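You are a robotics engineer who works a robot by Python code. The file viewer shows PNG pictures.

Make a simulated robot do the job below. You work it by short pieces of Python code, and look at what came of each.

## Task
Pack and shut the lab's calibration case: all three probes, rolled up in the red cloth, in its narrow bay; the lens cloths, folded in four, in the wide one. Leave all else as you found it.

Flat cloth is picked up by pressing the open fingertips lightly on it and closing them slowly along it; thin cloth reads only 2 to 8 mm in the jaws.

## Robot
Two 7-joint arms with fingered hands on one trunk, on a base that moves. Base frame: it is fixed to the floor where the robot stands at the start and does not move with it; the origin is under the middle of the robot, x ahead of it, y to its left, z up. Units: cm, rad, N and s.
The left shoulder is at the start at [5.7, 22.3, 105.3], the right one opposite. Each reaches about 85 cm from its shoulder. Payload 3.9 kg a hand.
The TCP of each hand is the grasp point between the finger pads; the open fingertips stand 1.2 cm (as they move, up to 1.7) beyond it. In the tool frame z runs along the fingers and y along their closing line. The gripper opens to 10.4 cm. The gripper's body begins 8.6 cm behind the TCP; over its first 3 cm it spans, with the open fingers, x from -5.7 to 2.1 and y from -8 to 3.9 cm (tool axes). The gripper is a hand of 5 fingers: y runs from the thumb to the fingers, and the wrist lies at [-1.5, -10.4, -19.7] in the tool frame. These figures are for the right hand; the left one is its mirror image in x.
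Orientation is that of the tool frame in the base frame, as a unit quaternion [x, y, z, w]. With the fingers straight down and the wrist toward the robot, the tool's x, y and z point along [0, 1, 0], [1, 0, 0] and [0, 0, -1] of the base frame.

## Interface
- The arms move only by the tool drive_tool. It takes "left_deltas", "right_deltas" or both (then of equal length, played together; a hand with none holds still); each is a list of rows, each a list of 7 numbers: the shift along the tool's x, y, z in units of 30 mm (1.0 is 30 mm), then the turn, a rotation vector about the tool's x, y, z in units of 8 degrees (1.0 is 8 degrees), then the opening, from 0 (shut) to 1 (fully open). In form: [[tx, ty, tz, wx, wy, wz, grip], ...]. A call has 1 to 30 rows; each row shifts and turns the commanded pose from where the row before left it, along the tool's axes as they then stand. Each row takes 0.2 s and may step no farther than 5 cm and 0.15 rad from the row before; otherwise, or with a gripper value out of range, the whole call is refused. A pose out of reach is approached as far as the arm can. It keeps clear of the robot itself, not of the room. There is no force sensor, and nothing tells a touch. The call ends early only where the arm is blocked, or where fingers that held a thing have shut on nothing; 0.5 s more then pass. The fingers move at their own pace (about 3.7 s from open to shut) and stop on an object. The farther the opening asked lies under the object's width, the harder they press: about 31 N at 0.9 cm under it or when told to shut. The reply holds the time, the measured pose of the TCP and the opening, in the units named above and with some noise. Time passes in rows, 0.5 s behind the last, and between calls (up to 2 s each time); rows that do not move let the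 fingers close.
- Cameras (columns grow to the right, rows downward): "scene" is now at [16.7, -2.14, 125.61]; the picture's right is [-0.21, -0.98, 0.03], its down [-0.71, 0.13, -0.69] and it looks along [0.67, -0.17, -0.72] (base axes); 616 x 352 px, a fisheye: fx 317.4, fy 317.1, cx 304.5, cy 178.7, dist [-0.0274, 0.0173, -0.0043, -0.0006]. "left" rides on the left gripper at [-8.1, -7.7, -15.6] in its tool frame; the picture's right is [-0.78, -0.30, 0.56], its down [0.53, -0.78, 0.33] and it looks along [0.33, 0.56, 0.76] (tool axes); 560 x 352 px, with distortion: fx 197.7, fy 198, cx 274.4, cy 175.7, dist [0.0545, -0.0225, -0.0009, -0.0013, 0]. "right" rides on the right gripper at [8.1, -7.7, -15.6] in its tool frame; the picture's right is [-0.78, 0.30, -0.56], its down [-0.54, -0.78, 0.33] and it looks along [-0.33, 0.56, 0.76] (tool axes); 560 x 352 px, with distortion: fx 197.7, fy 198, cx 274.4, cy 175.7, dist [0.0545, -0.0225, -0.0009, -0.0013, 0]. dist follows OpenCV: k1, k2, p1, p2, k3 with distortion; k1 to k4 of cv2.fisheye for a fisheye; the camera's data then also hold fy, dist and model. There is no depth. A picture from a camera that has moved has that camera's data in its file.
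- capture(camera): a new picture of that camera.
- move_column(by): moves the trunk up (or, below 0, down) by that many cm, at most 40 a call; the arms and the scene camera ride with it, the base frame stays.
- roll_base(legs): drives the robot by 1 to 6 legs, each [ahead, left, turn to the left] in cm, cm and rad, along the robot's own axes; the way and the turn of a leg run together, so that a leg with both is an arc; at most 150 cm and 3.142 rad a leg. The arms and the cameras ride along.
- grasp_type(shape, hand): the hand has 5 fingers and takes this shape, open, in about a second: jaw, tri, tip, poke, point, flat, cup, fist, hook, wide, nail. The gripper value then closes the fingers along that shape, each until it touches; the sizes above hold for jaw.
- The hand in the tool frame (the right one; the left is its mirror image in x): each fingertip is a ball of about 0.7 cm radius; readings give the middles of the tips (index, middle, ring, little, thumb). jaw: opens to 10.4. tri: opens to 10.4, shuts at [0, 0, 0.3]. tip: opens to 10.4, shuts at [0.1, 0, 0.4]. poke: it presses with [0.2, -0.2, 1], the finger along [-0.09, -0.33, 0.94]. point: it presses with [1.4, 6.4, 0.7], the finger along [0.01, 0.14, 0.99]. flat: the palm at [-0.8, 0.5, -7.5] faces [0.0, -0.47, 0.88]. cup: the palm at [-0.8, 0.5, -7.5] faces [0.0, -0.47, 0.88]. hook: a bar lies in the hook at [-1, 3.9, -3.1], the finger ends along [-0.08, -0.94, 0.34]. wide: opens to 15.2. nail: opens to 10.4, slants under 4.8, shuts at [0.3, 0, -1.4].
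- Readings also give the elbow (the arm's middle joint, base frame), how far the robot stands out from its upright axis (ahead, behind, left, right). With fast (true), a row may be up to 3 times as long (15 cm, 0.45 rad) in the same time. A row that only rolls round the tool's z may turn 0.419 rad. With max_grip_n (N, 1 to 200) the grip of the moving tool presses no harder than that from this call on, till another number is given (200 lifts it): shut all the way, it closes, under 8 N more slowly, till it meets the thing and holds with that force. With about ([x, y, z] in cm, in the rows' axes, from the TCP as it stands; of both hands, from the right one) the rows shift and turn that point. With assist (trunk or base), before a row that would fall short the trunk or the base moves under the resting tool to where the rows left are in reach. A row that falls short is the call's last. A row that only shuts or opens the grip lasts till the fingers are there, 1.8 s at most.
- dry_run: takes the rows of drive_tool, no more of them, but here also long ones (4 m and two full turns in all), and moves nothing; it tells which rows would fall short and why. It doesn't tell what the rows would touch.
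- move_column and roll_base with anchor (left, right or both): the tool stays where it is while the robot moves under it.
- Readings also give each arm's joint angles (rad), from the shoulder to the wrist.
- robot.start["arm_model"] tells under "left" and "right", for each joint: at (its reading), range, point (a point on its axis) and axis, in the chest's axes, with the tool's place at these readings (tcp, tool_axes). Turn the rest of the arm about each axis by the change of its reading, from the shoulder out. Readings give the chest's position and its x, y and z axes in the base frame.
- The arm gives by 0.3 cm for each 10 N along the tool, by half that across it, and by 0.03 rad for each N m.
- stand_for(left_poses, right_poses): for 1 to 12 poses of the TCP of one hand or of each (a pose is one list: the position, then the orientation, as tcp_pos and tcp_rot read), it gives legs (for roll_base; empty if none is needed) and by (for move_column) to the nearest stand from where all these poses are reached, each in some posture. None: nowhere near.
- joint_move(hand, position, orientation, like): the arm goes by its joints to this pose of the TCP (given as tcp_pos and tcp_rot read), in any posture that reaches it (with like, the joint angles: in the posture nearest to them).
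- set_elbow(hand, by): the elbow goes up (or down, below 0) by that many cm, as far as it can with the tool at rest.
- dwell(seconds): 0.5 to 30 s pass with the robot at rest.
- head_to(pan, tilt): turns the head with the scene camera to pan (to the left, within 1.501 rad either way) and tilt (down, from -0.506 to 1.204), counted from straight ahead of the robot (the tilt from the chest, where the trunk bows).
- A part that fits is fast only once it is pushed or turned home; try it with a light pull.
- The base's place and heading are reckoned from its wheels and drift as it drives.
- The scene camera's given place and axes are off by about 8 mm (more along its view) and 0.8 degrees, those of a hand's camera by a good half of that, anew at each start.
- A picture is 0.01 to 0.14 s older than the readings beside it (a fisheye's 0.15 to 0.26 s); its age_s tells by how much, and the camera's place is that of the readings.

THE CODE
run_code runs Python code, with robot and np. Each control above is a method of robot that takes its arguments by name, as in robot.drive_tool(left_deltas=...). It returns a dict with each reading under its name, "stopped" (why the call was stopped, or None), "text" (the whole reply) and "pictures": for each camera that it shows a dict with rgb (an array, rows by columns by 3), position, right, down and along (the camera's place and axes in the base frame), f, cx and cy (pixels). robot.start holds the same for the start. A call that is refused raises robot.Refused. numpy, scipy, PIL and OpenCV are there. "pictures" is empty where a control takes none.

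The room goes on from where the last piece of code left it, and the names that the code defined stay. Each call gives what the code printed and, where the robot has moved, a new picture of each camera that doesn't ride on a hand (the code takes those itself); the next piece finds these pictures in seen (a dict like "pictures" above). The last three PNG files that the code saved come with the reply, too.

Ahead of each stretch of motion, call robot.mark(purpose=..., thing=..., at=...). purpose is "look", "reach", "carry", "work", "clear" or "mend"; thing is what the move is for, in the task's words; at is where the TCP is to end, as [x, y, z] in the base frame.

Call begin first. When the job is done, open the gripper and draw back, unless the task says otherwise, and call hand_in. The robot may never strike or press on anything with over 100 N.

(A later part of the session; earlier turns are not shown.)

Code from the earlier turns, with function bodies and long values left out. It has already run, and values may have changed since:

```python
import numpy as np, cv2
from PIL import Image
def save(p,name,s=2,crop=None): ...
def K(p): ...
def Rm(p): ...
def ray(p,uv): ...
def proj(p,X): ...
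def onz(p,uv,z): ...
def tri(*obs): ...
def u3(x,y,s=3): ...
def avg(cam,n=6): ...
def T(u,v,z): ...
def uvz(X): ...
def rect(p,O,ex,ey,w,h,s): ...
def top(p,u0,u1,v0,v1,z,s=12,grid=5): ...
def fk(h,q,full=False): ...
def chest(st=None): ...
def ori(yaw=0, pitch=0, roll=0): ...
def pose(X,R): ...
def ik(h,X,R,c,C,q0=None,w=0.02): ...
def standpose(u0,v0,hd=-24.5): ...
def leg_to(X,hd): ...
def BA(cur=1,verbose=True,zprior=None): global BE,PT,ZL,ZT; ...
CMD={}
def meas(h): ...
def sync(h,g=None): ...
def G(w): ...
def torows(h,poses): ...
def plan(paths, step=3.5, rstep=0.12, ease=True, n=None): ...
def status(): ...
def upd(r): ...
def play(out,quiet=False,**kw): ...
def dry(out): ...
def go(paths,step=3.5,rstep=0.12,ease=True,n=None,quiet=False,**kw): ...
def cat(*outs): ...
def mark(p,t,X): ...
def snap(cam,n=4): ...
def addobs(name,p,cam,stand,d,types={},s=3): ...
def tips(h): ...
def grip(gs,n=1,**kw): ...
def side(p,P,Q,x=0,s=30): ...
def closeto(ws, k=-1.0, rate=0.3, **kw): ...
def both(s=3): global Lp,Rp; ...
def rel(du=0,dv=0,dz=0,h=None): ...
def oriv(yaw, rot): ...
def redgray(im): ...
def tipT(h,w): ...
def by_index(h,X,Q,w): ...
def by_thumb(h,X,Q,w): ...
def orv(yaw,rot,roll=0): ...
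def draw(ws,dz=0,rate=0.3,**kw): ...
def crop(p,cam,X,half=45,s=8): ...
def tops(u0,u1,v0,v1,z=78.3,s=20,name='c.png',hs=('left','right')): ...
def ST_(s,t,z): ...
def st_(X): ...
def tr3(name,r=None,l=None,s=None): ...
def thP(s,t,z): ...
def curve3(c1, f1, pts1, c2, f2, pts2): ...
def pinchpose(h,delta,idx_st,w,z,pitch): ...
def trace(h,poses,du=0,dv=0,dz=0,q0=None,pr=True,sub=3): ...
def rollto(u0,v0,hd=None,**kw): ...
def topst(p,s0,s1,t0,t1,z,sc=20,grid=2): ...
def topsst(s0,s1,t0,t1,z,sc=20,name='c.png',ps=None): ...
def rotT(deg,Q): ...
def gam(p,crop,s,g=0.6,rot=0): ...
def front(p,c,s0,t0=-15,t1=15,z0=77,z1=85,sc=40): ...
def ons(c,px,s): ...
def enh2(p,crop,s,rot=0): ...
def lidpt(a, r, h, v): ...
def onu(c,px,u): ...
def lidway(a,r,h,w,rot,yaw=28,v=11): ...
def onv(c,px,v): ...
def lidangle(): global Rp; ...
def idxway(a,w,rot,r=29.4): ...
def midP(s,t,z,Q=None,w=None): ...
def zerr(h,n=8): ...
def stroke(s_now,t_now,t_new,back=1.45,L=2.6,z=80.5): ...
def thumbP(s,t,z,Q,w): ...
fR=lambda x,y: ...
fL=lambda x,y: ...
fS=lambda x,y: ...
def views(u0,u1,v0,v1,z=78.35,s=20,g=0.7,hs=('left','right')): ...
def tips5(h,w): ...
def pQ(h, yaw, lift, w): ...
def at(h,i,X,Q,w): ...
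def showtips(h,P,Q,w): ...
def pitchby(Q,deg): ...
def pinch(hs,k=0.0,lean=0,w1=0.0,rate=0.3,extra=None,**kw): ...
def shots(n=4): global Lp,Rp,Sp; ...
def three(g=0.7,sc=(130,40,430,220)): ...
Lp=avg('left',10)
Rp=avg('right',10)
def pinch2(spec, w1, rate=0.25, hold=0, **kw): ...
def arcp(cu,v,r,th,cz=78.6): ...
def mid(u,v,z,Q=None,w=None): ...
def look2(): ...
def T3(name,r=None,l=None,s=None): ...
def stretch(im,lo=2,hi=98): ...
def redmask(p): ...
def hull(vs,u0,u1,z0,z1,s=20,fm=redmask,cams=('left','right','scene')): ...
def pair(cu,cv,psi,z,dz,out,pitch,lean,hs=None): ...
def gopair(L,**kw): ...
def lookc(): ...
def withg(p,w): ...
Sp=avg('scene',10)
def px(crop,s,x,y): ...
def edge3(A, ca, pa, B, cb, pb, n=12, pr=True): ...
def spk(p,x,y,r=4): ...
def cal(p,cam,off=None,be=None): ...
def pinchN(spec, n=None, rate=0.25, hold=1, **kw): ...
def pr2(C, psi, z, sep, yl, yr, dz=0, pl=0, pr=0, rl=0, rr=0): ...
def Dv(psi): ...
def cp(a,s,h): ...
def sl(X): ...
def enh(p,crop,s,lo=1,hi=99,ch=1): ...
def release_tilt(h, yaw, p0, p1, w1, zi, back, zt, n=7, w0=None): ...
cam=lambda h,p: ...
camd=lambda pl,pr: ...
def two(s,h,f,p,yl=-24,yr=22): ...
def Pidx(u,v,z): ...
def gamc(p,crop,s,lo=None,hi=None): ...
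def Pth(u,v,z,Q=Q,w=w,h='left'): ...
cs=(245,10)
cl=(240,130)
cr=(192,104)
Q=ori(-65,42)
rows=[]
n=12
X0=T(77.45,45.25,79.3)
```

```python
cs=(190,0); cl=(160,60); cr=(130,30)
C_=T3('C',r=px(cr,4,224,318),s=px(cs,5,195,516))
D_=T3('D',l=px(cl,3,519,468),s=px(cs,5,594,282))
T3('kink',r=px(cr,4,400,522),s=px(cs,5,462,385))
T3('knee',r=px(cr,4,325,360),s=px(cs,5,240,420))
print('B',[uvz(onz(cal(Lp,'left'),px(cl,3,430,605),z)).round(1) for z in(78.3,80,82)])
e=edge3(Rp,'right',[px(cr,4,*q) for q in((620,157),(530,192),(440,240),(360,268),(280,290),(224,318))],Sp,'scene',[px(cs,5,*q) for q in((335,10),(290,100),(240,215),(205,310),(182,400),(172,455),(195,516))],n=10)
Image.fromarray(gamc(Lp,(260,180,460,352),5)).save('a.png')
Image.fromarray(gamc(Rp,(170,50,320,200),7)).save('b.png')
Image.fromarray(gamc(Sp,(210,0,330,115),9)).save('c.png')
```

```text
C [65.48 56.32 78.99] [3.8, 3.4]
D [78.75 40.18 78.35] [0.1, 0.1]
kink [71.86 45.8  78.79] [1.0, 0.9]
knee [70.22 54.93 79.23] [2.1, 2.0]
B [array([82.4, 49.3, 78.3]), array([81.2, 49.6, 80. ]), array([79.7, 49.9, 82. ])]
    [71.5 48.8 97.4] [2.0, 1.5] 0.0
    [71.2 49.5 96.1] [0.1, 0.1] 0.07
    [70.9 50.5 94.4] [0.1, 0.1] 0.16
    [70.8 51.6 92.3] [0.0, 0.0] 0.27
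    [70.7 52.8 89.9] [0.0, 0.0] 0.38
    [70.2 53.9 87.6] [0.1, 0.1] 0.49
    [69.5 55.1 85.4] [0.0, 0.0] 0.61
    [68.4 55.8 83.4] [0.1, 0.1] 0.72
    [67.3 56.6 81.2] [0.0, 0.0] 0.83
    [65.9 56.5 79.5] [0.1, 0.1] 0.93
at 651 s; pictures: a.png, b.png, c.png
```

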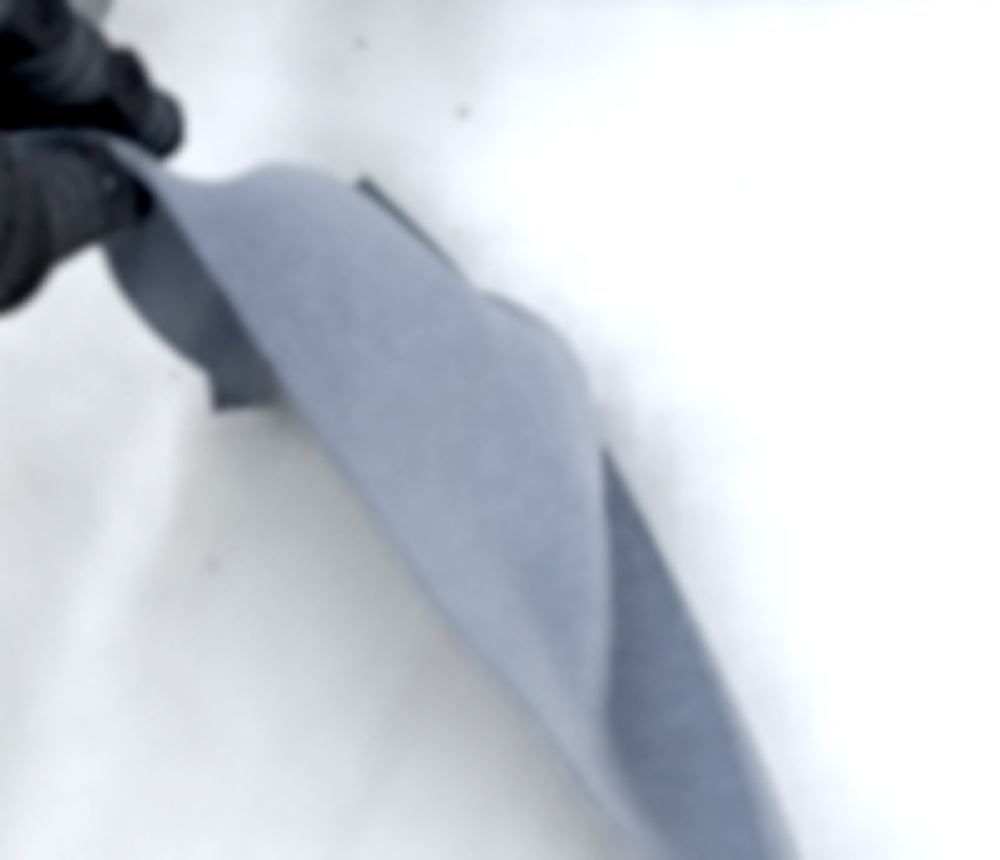

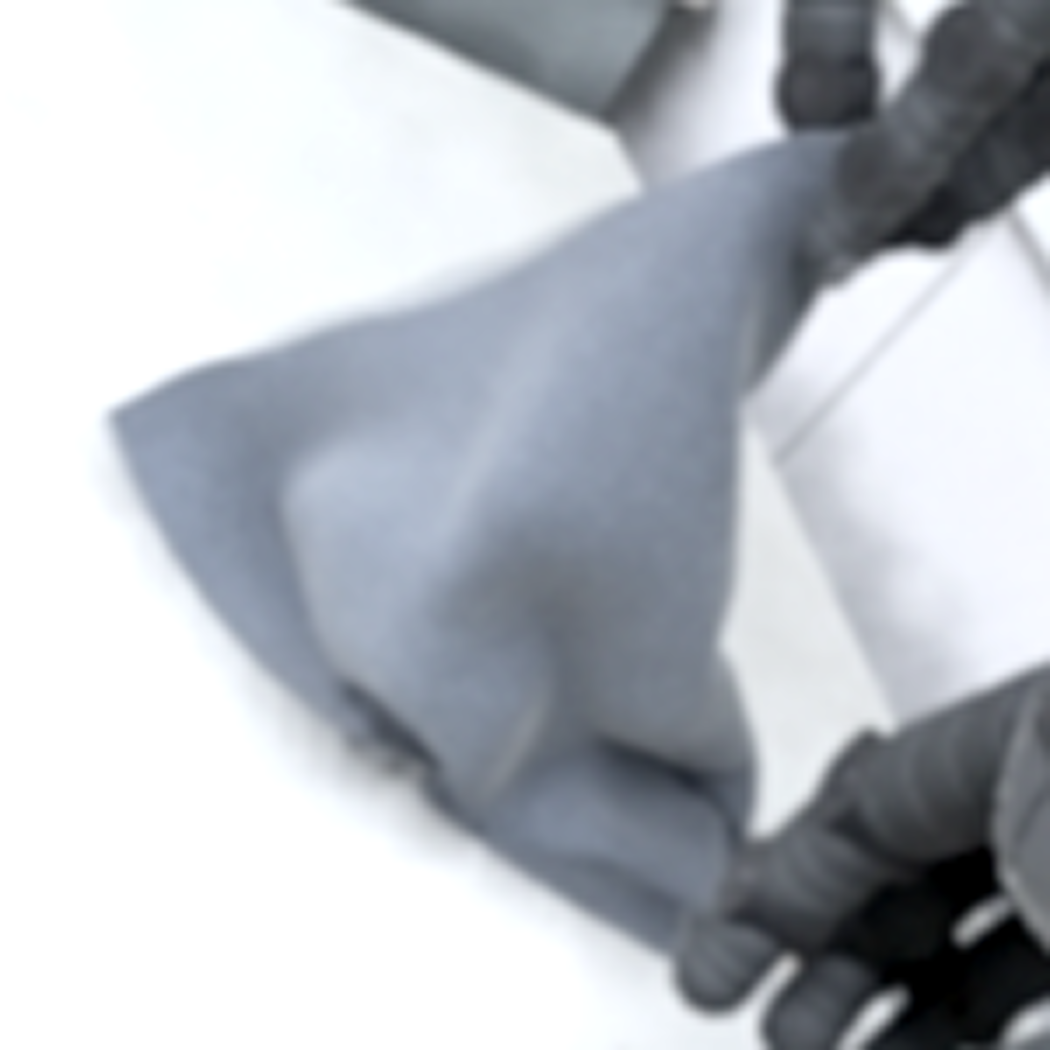

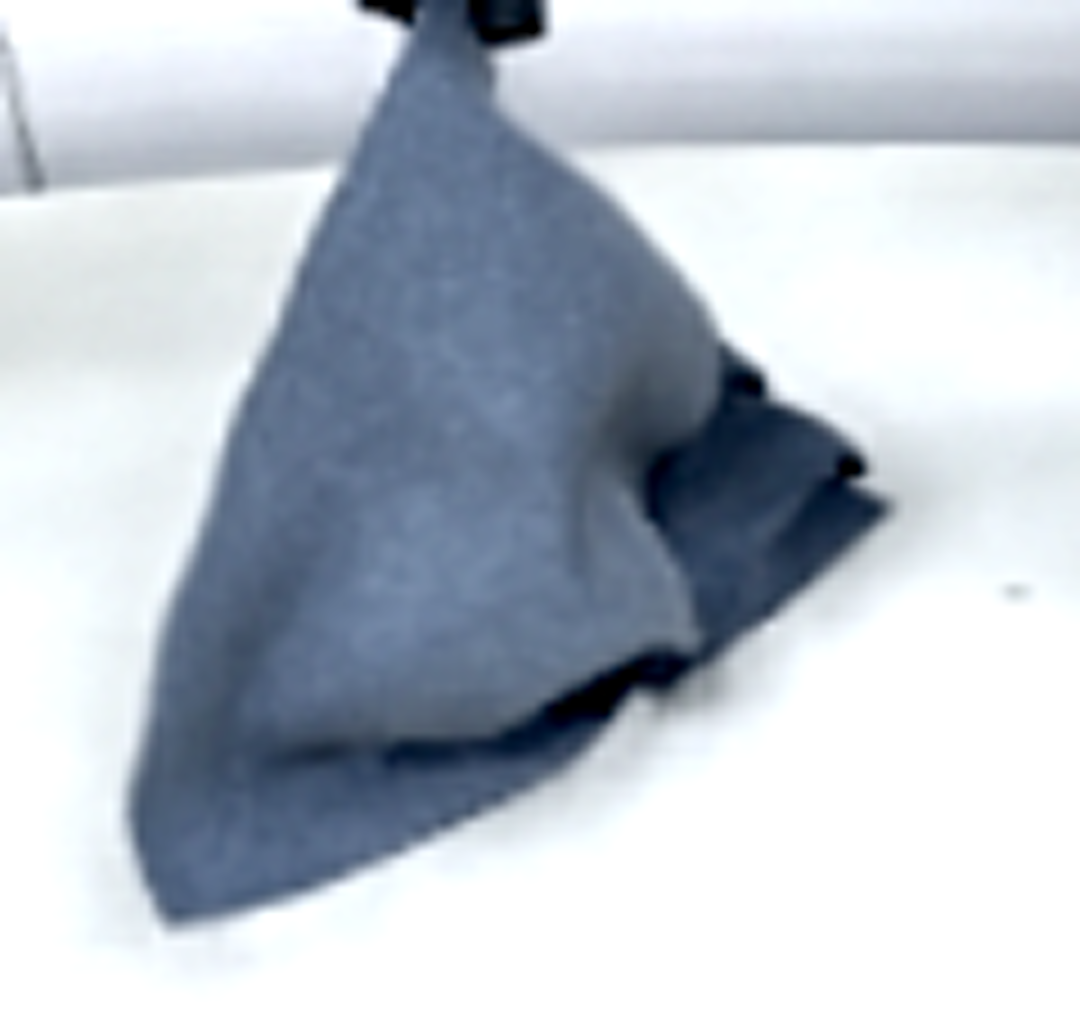

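```python
c_now,C_now=chest()
wl=[(T(68,47,100.5),ori(-42,14),None),(T(62,45.5,101),ori(-26,10),None),(T(57.5,45,100.5),ori(-14,8),None)]
wr=[(T(62,30,92.7),ori(46,13),None),(T(58,29,93),ori(40,15),None),(T(54,28.5,93),ori(34,17),None)]
print(trace('left',[tuple(CMD['left'][:2])]+[w[:2] for w in wl],pr=True))
print(trace('right',[tuple(CMD['right'][:2])]+[w[:2] for w in wr],pr=True))
print([camd(a,b) for a,b in zip(wl,wr)])
```

```text
left [73. 48. 97.] [ 1.82  0.63 -1.48  1.38  1.86 -0.79 -0.3 ] err 0.00
   left [ 68.  47. 100.] [ 2.02  0.67 -1.6   1.66  1.53 -0.84  0.36] err 0.00
   left [ 62.  46. 101.] [ 2.15  0.63 -1.65  1.91  1.3  -1.08  0.97] err 0.00
   left [ 57.  45. 100.] [ 2.22  0.57 -1.66  2.05  1.26 -1.29  1.33] err 0.00
(np.float64(0.0), np.float64(0.47))
   right [64. 31. 92.] [ 1.6   0.84 -1.26  1.83  1.44 -0.95  0.13] err 0.00
   right [62. 30. 93.] [ 1.59  0.91 -1.26  1.96  1.35 -0.94  0.28] err 0.00
   right [58. 29. 93.] [ 1.57  1.02 -1.24  2.17  1.18 -0.97  0.54] err 0.00
   right [54. 28. 93.] [ 1.55  1.09 -1.22  2.37  1.01 -1.04  0.8 ] err 0.00
(np.float64(0.0), np.float64(0.14))
[22.9, 18.1, 15.7]
at 651 s; pictures: none, as the robot has not moved
```

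```python
ok=go({'left':wl},step=2.2)
shots(4)
Image.fromarray(gam(Lp,(160,60,460,352),3)).save('a.png')
Image.fromarray(gam(Rp,(40,0,340,260),4)).save('b.png')
Image.fromarray(gam(Sp,(190,0,400,150),5)).save('c.png')
```

```text
left at [ 57.49  44.9  100.46] err [-0.01 -0.1  -0.04] rot [0.3 0.  0.2] w 0.0 q [ 2.28  0.56 -1.72  2.05  1.28 -1.25  1.35] elb [ 39.  79. 120.]
right at [64.04 30.93 92.5 ] err [ 0.04 -0.07  0.  ] rot [ 0.4 -0.1  0.2] w 3.87 q [ 1.6   0.85 -1.26  1.83  1.45 -0.94  0.12] elb [ 38.  -4. 103.]
chest [ 10.63  40.93 105.97] clock 655.7
at 656 s; pictures: scene, a.png, b.png, c.png
```

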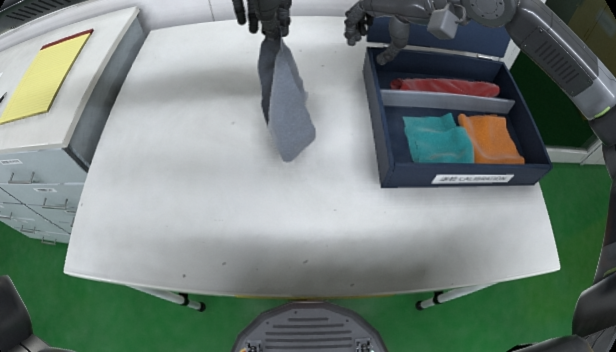

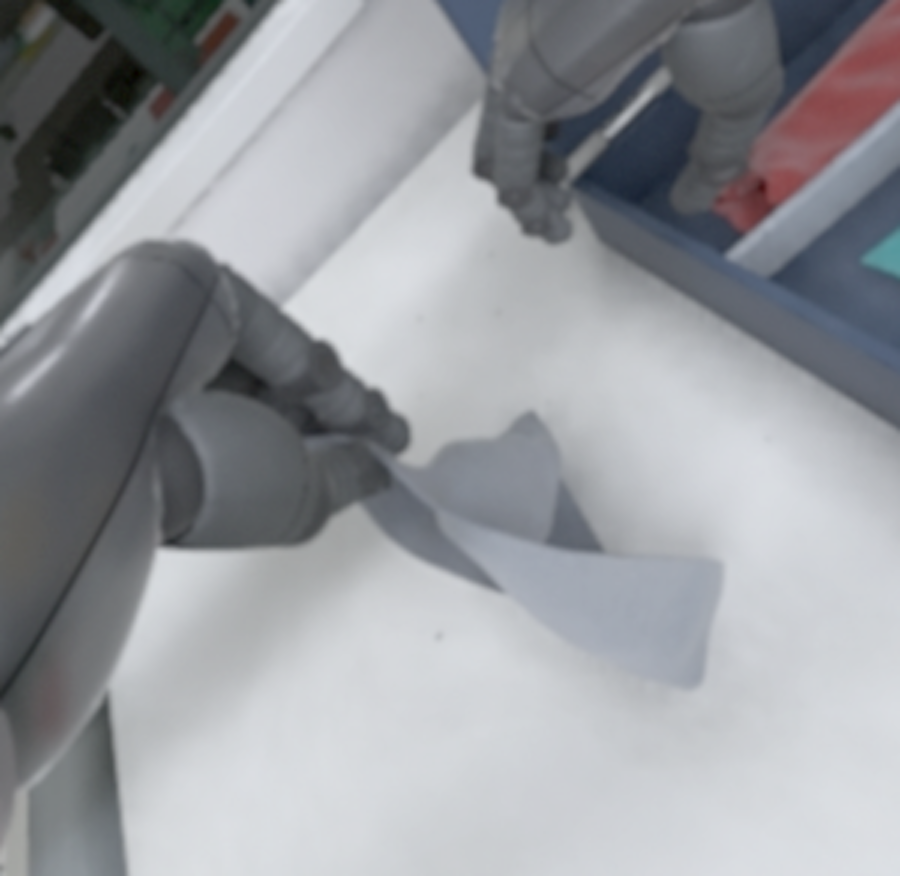

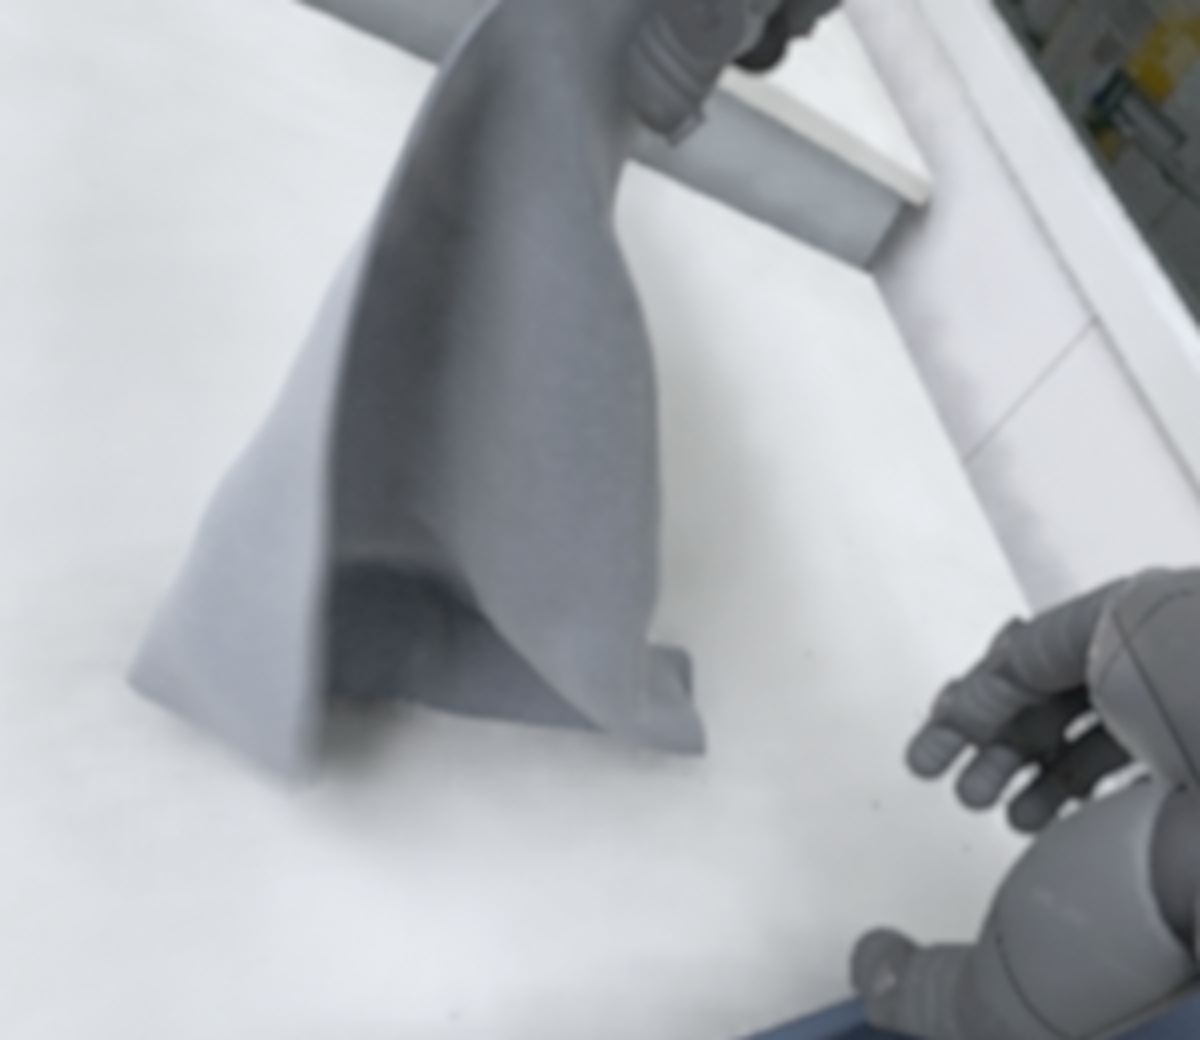

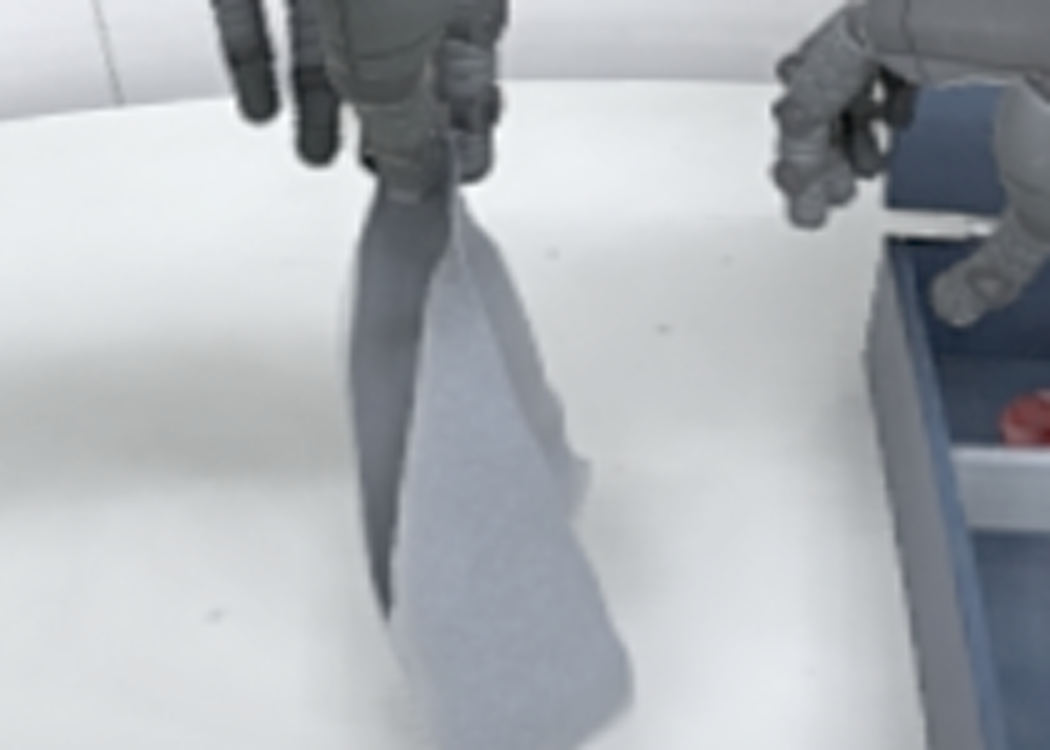

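```python
Image.fromarray(gamc(Sp,(240,20,340,175),7)).save('c.png')
Image.fromarray(gamc(Lp,(270,180,420,300),7)).save('a.png')
cs=(190,0); cl=(160,60); cr=(40,0)
C_=T3('C',r=px(cr,4,128,682),l=px(cl,3,703,688))
T3('fold',r=px(cr,4,305,782),l=px(cl,3,722,562))
T3('D',r=px(cr,4,704,752),l=px(cl,3,532,412),s=px(cs,5,592,468))
e=edge3(Rp,'right',[px(cr,4,*q) for q in((490,5),(430,85),(360,240),(300,350),(220,495),(180,585),(128,682))],Lp,'left',[px(cl,3,*q) for q in((385,455),(440,520),(480,570),(520,605),(580,645),(640,675),(703,688))],n=9)
```

```text
C [50.58 43.46 79.3 ] [3.6, 2.6]
fold [53.51 38.73 82.02] [5.2, 3.8]
D [67.45 40.38 78.16] [1.8, 0.9, 1.0]
    [54.9 43.7 99.9] [0.1, 0.0] 0.15
    [54.5 44.  98.2] [0.0, 0.0] 0.25
    [54.3 44.5 96.1] [0.1, 0.1] 0.34
    [54.1 44.9 93.8] [0.1, 0.1] 0.43
    [53.6 45.1 91.2] [0.1, 0.0] 0.53
    [53.  45.2 88.3] [0.1, 0.1] 0.63
    [52.4 45.1 85.1] [0.1, 0.1] 0.74
    [51.8 45.  81.4] [0.2, 0.1] 0.84
    [50.9 44.  78.6] [0.1, 0.1] 0.96
at 656 s; pictures: c.png, a.png
```

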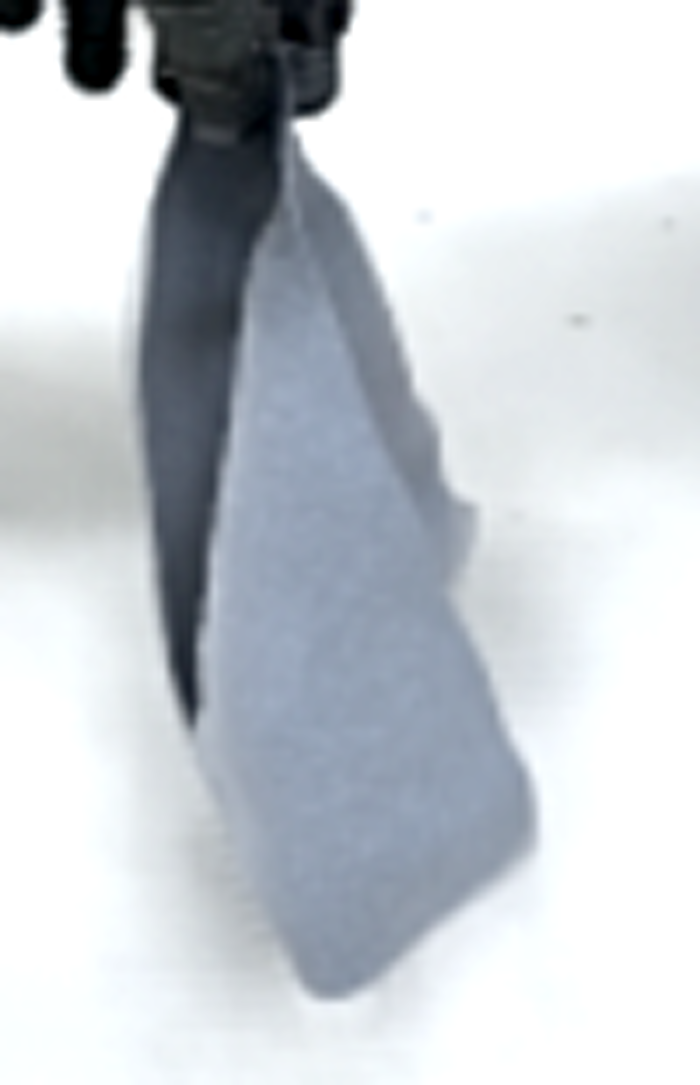

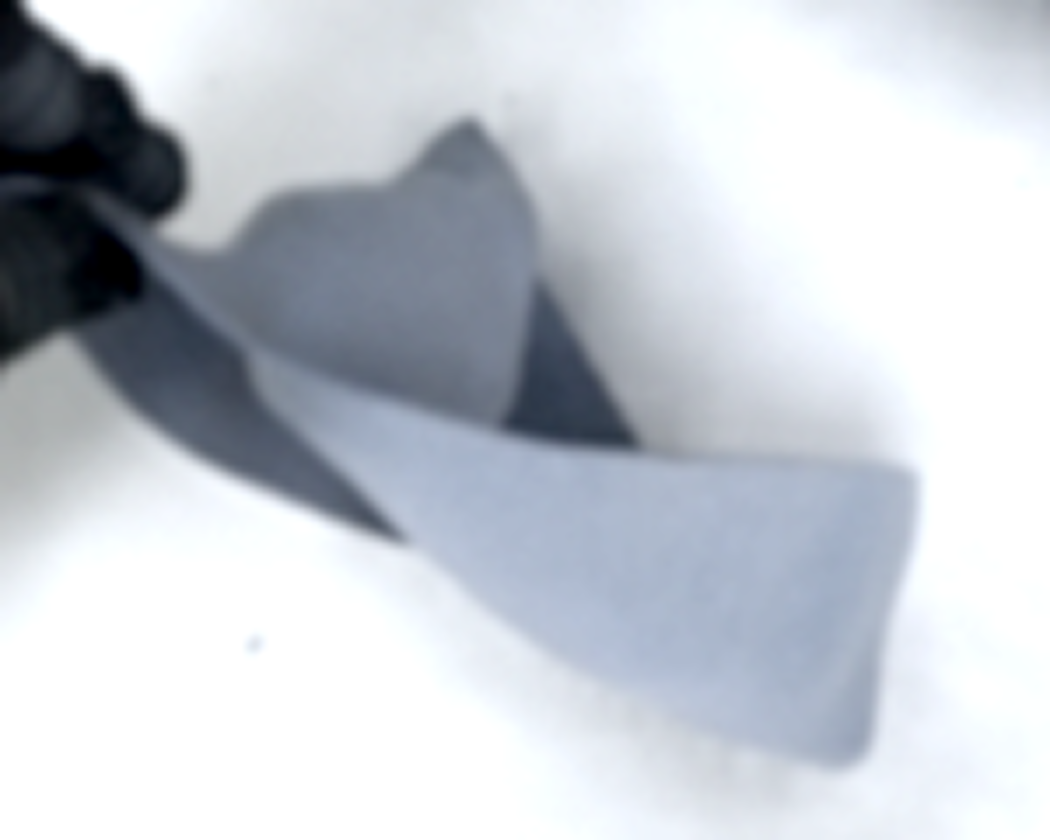

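```python
cs=(240,20); cl=(270,180)
Image.fromarray(gamc(Rp,(60,110,230,210),7,30,215)).save('b.png')
T3('C',r=px(cr,4,128,682),l=px(cl,7,858,765),s=px(cs,7,325,998))
T3('C rs',r=px(cr,4,128,682),s=px(cs,7,325,998))
T3('C ls',l=px(cl,7,858,765),s=px(cs,7,325,998))
T3('fold',r=px(cr,4,305,782),l=px(cl,7,918,475),s=px(cs,7,535,845))
T3('fold rs',r=px(cr,4,305,782),s=px(cs,7,535,845))
T3('fold ls',l=px(cl,7,918,475),s=px(cs,7,535,845))
print(Lp['position'],Rp['position'])
```

```text
C [50.75 44.   78.62] [1.5, 3.1, 2.3]
C rs [50.96 44.28 78.31] [1.6, 0.9]
C ls [50.5  43.97 79.17] [2.7, 2.2]
fold [53.61 39.06 81.11] [5.5, 4.7, 1.7]
fold rs [54.04 39.39 80.55] [1.4, 0.8]
fold ls [53.13 39.01 81.65] [2.5, 2.1]
[ 58.31  16.62 114.84] [ 57.77   4.12 106.19]
at 656 s; pictures: b.png
```

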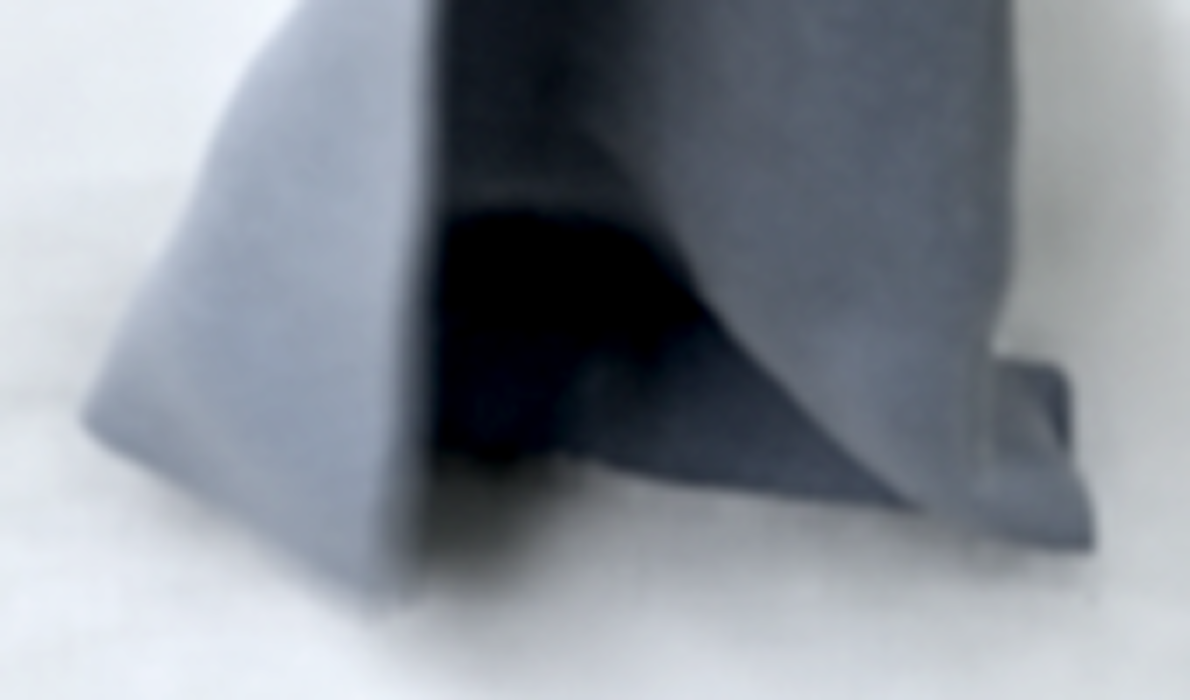

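```python
wl=[(T(58.6,50.5,99.3),ori(-15,9),None),(T(59.2,57.5,94.8),ori(-17,11),None),(T(59,63,88.5),ori(-18,14),None)]
c_now,C_now=chest(); print(trace('left',[tuple(CMD['left'][:2])]+[w[:2] for w in wl],pr=False))
ok=go({'left':wl},step=2.0)
shots(4)
Image.fromarray(gamc(Lp,(200,20,500,320),3,30,215)).save('a.png')
Image.fromarray(gamc(Rp,(40,40,290,220),5,30,215)).save('b.png')
Image.fromarray(gamc(Sp,(150,40,360,190),5,30,215)).save('c.png')
```

```text
(np.float64(0.0), np.float64(0.29))
left at [59.03 62.97 88.47] err [ 0.03 -0.03 -0.03] rot [0.  0.1 0.2] w 0.0 q [ 2.02  1.2  -1.91  2.23  0.88 -0.84  1.02] elb [ 27.  93. 109.]
right at [64.04 31.02 92.51] err [0.04 0.02 0.01] rot [ 0.3 -0.1  0.2] w 3.87 q [ 1.6   0.84 -1.26  1.83  1.45 -0.94  0.12] elb [ 38.  -4. 103.]
chest [ 10.57  41.04 106.01] clock 662.0
at 663 s; pictures: scene, a.png, b.png, c.png
```

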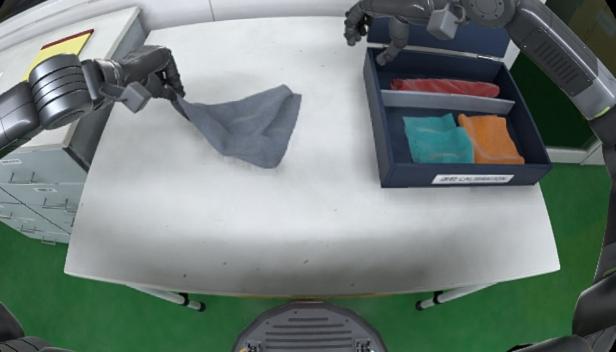

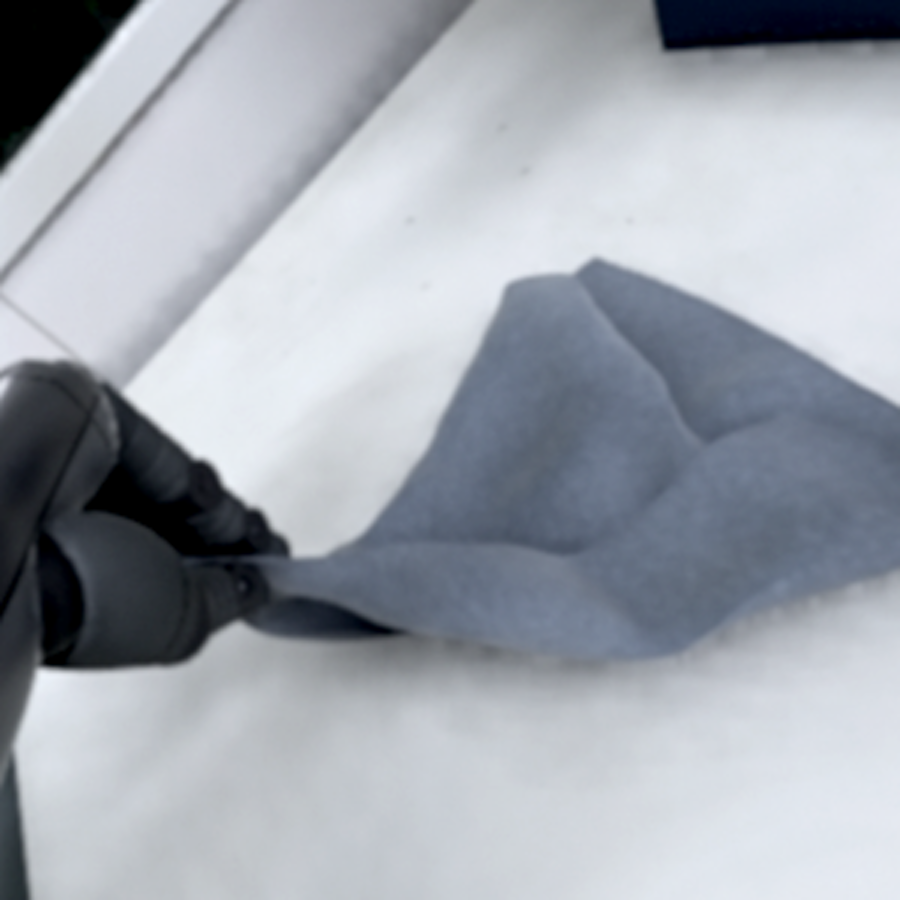

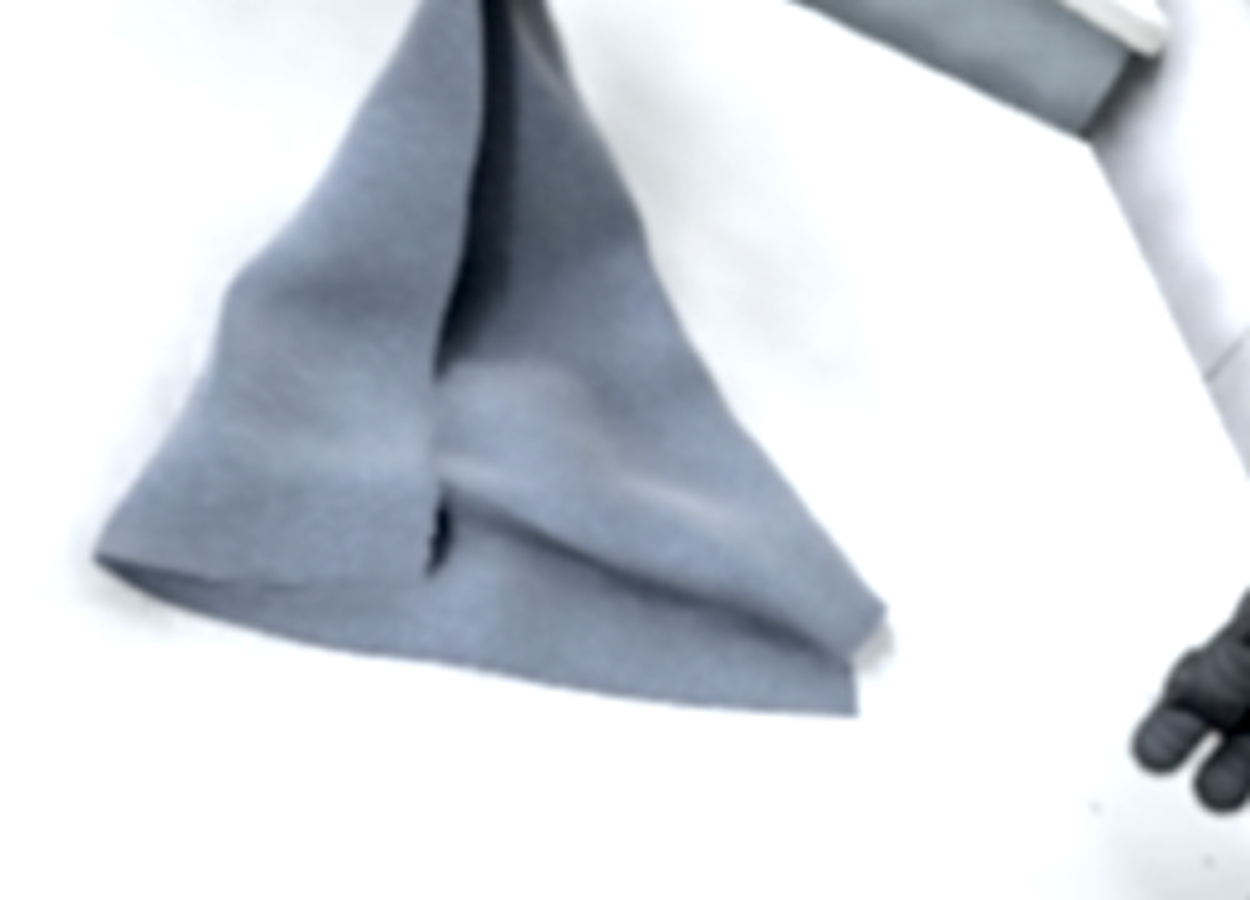

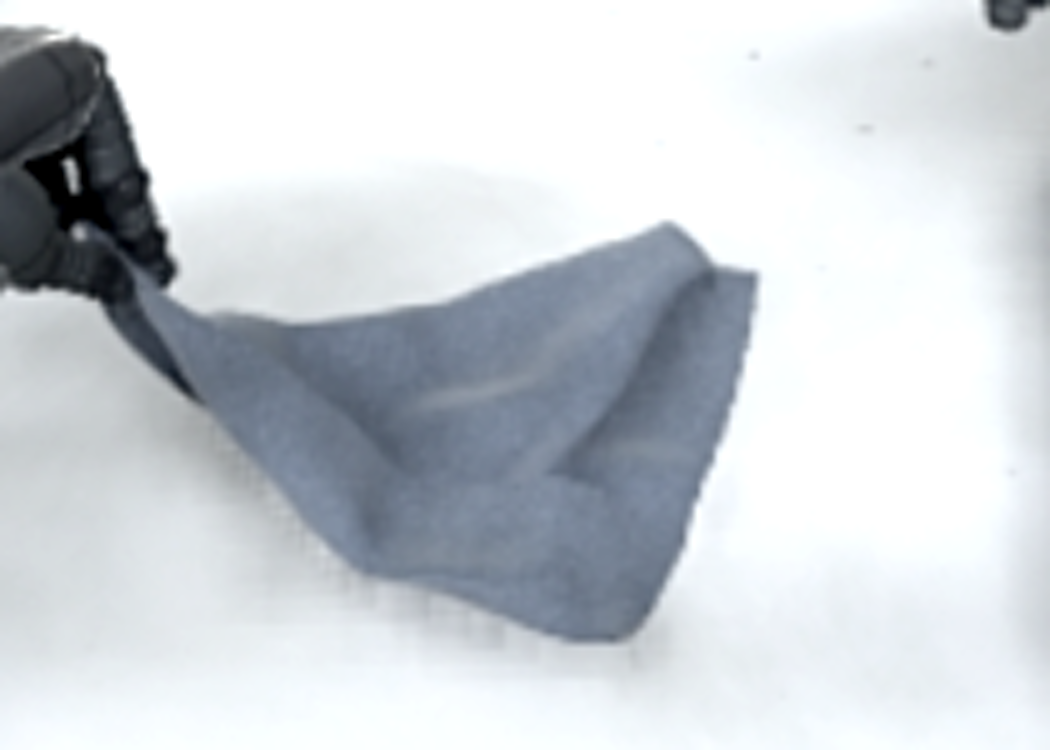

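```python
shots(10)
def loc(p,crop,s,sig=6,k=3.0):
    im=p['rgb'][crop[1]:crop[3],crop[0]:crop[2]].astype(np.float32).mean(2)
    im=cv2.resize(im,None,fx=s,fy=s,interpolation=cv2.INTER_CUBIC)
    m=(im<np.percentile(im,60)*0.8+np.percentile(im,5)*0.2).astype(np.float32)
    lo,hi=np.percentile(im[m>0],[1,93]); return np.clip((im-lo)/(hi-lo),0,1.2).__mul__(210).astype(np.uint8)
Image.fromarray(loc(Lp,(280,90,560,250),4)).save('a.png')
Image.fromarray(loc(Rp,(50,20,230,190),6)).save('b.png')
Image.fromarray(loc(Sp,(165,75,310,175),8)).save('c.png')
```

```text
at 666 s; pictures: a.png, b.png, c.png
```

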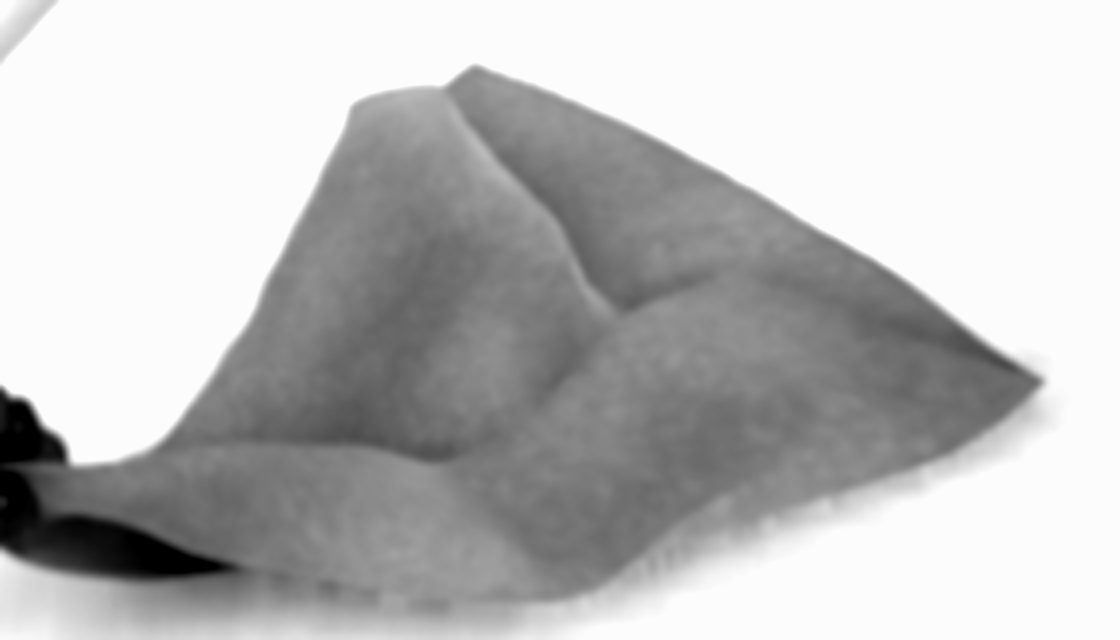

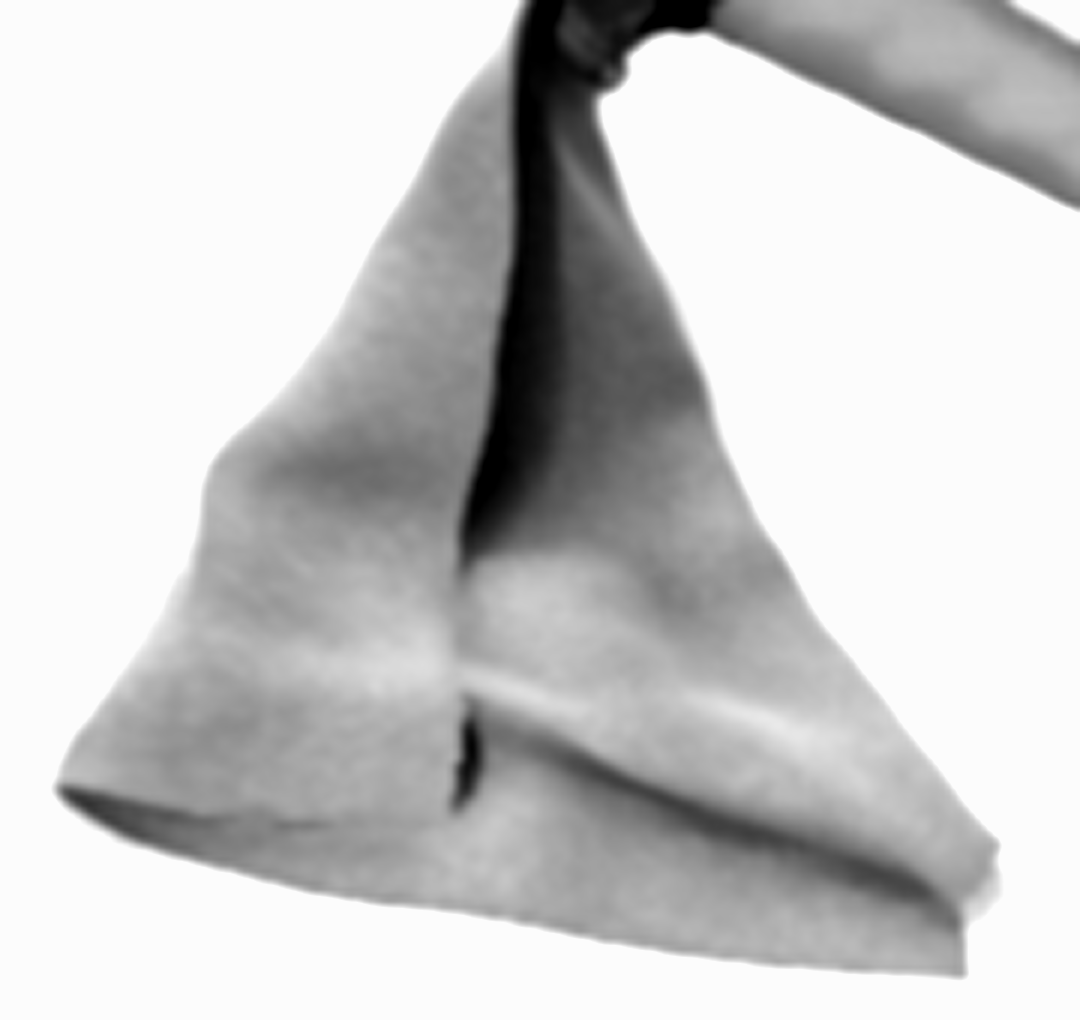

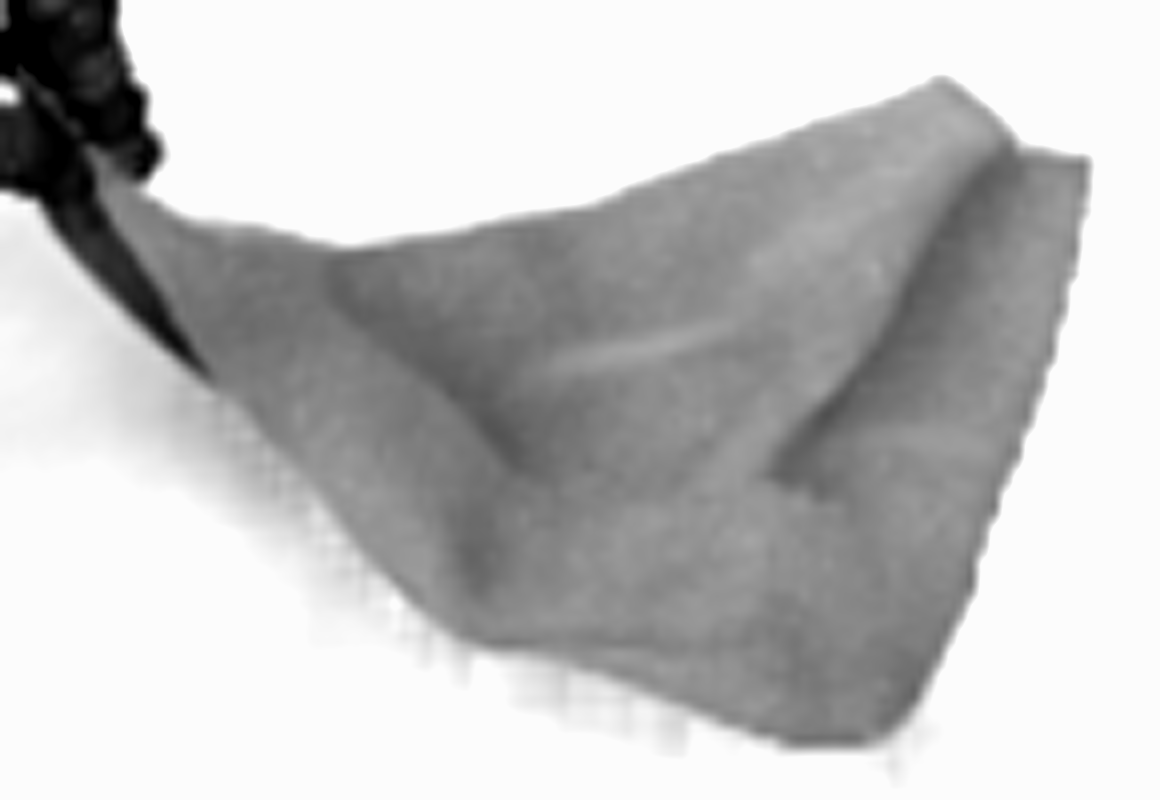

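```python
cl=(280,90); cr=(50,20); cs=(165,75)
C_=T3('C',r=px(cr,6,452,812),l=px(cl,4,738,268),s=px(cs,8,835,497))
T3('C rs',r=px(cr,6,452,812),s=px(cs,8,835,497))
T3('foldend',r=px(cr,6,57,790),l=px(cl,4,1044,381),s=px(cs,8,880,742))
T3('D',r=px(cr,6,964,976),l=px(cl,4,474,65),s=px(cs,8,1090,158))
T3('ridge foot',r=px(cr,6,462,695),l=px(cl,4,625,312),s=px(cs,8,770,475))
print('A-C edge')
e=edge3(Rp,'right',[px(cr,6,*q) for q in((452,812),(458,660),(465,530),(495,380),(515,200))],Sp,'scene',[px(cs,8,*q) for q in((835,497),(770,475),(640,478),(520,475),(430,370),(330,265),(200,222))],n=10)
print('with left')
e=edge3(Rp,'right',[px(cr,6,*q) for q in((452,812),(458,660),(465,530),(495,380),(515,200))],Lp,'left',[px(cl,4,*q) for q in((738,268),(625,312),(545,395),(440,462),(340,445),(170,443),(100,460))],n=10)
print('fold line')
e=edge3(Rp,'right',[px(cr,6,*q) for q in((57,790),(150,650),(200,540),(215,460),(330,330),(450,115))],Sp,'scene',[px(cs,8,*q) for q in((880,742),(780,742),(580,660),(470,635),(380,565),(220,385),(110,195))],n=8)
```

```text
C [55.53 46.61 79.22] [5.2, 8.4, 5.3]
C rs [56.41 47.39 77.79] [3.7, 2.7]
foldend [49.78 46.23 79.03] [2.3, 2.7, 0.6]
D [66.85 41.73 78.27] [1.0, 1.5, 1.0]
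ridge foot [56.02 48.74 79.89] [1.6, 2.4, 0.8]
A-C edge
    [56.4 47.4 77.8] [3.7, 2.7] 0.0
    [56.  47.9 79.2] [0.1, 0.1] 0.02
    [56.2 49.5 79.6] [0.1, 0.1] 0.13
    [56.6 52.  79.1] [0.1, 0.1] 0.27
    [57.1 54.6 78.8] [0.0, 0.0] 0.42
    [57.2 55.4 80.3] [0.1, 0.1] 0.51
    [57.3 56.1 82. ] [0.1, 0.1] 0.6
    [57.4 56.6 83.5] [0.0, 0.0] 0.68
    [57.4 57.2 85. ] [0.0, 0.0] 0.76
    [57.5 58.  86.2] [0.0, 0.0] 0.84
with left
    [56.  46.6 78.2] [0.0, 0.0] 0.08
    [56.1 47.9 79.1] [0.0, 0.1] 0.15
    [56.6 50.9 77.9] [0.0, 0.0] 0.34
    [56.9 52.9 78.1] [0.0, 0.0] 0.45
    [57.  54.4 79. ] [0.0, 0.0] 0.53
    [57.1 55.2 80.6] [0.0, 0.0] 0.59
    [57.3 56.  82. ] [0.1, 0.2] 0.66
    [57.4 56.8 83.4] [0.1, 0.2] 0.72
    [57.5 57.6 84.7] [0.1, 0.1] 0.78
    [57.5 58.4 85.9] [0.1, 0.1] 0.85
fold line
    [49.9 46.5 78.7] [0.2, 0.1] 0.01
    [50.9 49.4 77.8] [0.0, 0.0] 0.14
    [51.8 51.9 78.3] [0.1, 0.1] 0.26
    [52.4 54.5 78.9] [0.1, 0.1] 0.39
    [53.5 56.9 79.8] [0.1, 0.1] 0.51
    [54.8 58.6 81.3] [0.0, 0.0] 0.63
    [55.8 60.1 83.4] [0.1, 0.1] 0.75
    [56.7 61.  85.7] [0.1, 0.1] 0.87
at 666 s; pictures: none, as the robot has not moved
```

```python
c_now,C_now=chest()
wl=[(T(58.6,62.6,91.5),ori(-26,12),None),(T(58,62,94.6),ori(-34,10),None)]
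wr=[(T(61,39,90),ori(42,2),G(3.8)),(T(57.8,46,85.5),ori(32,-8),G(3.8))]
print(trace('left',[tuple(CMD['left'][:2])]+[w[:2] for w in wl],pr=False))
print(trace('right',[tuple(CMD['right'][:2])]+[w[:2] for w in wr]+[(T(56,49,80.5),ori(30,-15))],pr=True))
print([camd(a,b) for a,b in zip(wl,wr)])
mark('reach','grey lens cloth',T(56,48.5,80.8))
ok=go({'left':wl,'right':wr},step=2.2)
shots(8)
Image.fromarray(loc(Lp,(270,100,470,290),5)).save('a.png')
Image.fromarray(loc(Rp,(130,90,340,290),5)).save('b.png')
Image.fromarray(loc(Sp,(165,50,310,175),8)).save('c.png')
```

```text
(np.float64(0.0), np.float64(0.29))
   right [64. 31. 92.] [ 1.6   0.84 -1.26  1.83  1.44 -0.94  0.12] err 0.00
   right [61. 39. 90.] [ 1.67  0.58 -1.36  1.85  1.21 -1.16  0.58] err 0.00
   right [58. 46. 86.] [ 1.67  0.3  -1.46  1.75  1.13 -1.35  0.91] err 0.00
   right [56. 49. 80.] [ 1.61  0.17 -1.52  1.62  1.14 -1.38  0.95] err 0.00
(np.float64(0.0), np.float64(0.57))
[20.9, 13.5]
left at [58.03 61.98 94.54] err [ 0.03 -0.02 -0.06] rot [-0.3 -0.3  0.1] w 0.0 q [ 2.18  1.19 -1.86  2.11  1.47 -0.82  0.42] elb [ 27.  93. 111.]
right at [57.82 46.04 85.53] err [0.02 0.04 0.03] rot [ 0.  -0.1 -0. ] w 3.74 q [ 1.67  0.31 -1.47  1.75  1.13 -1.35  0.92] elb [ 46.  11. 104.]
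chest [ 10.58  41.16 106.05] clock 668.3
at 669 s; pictures: scene, a.png, b.png, c.png
```

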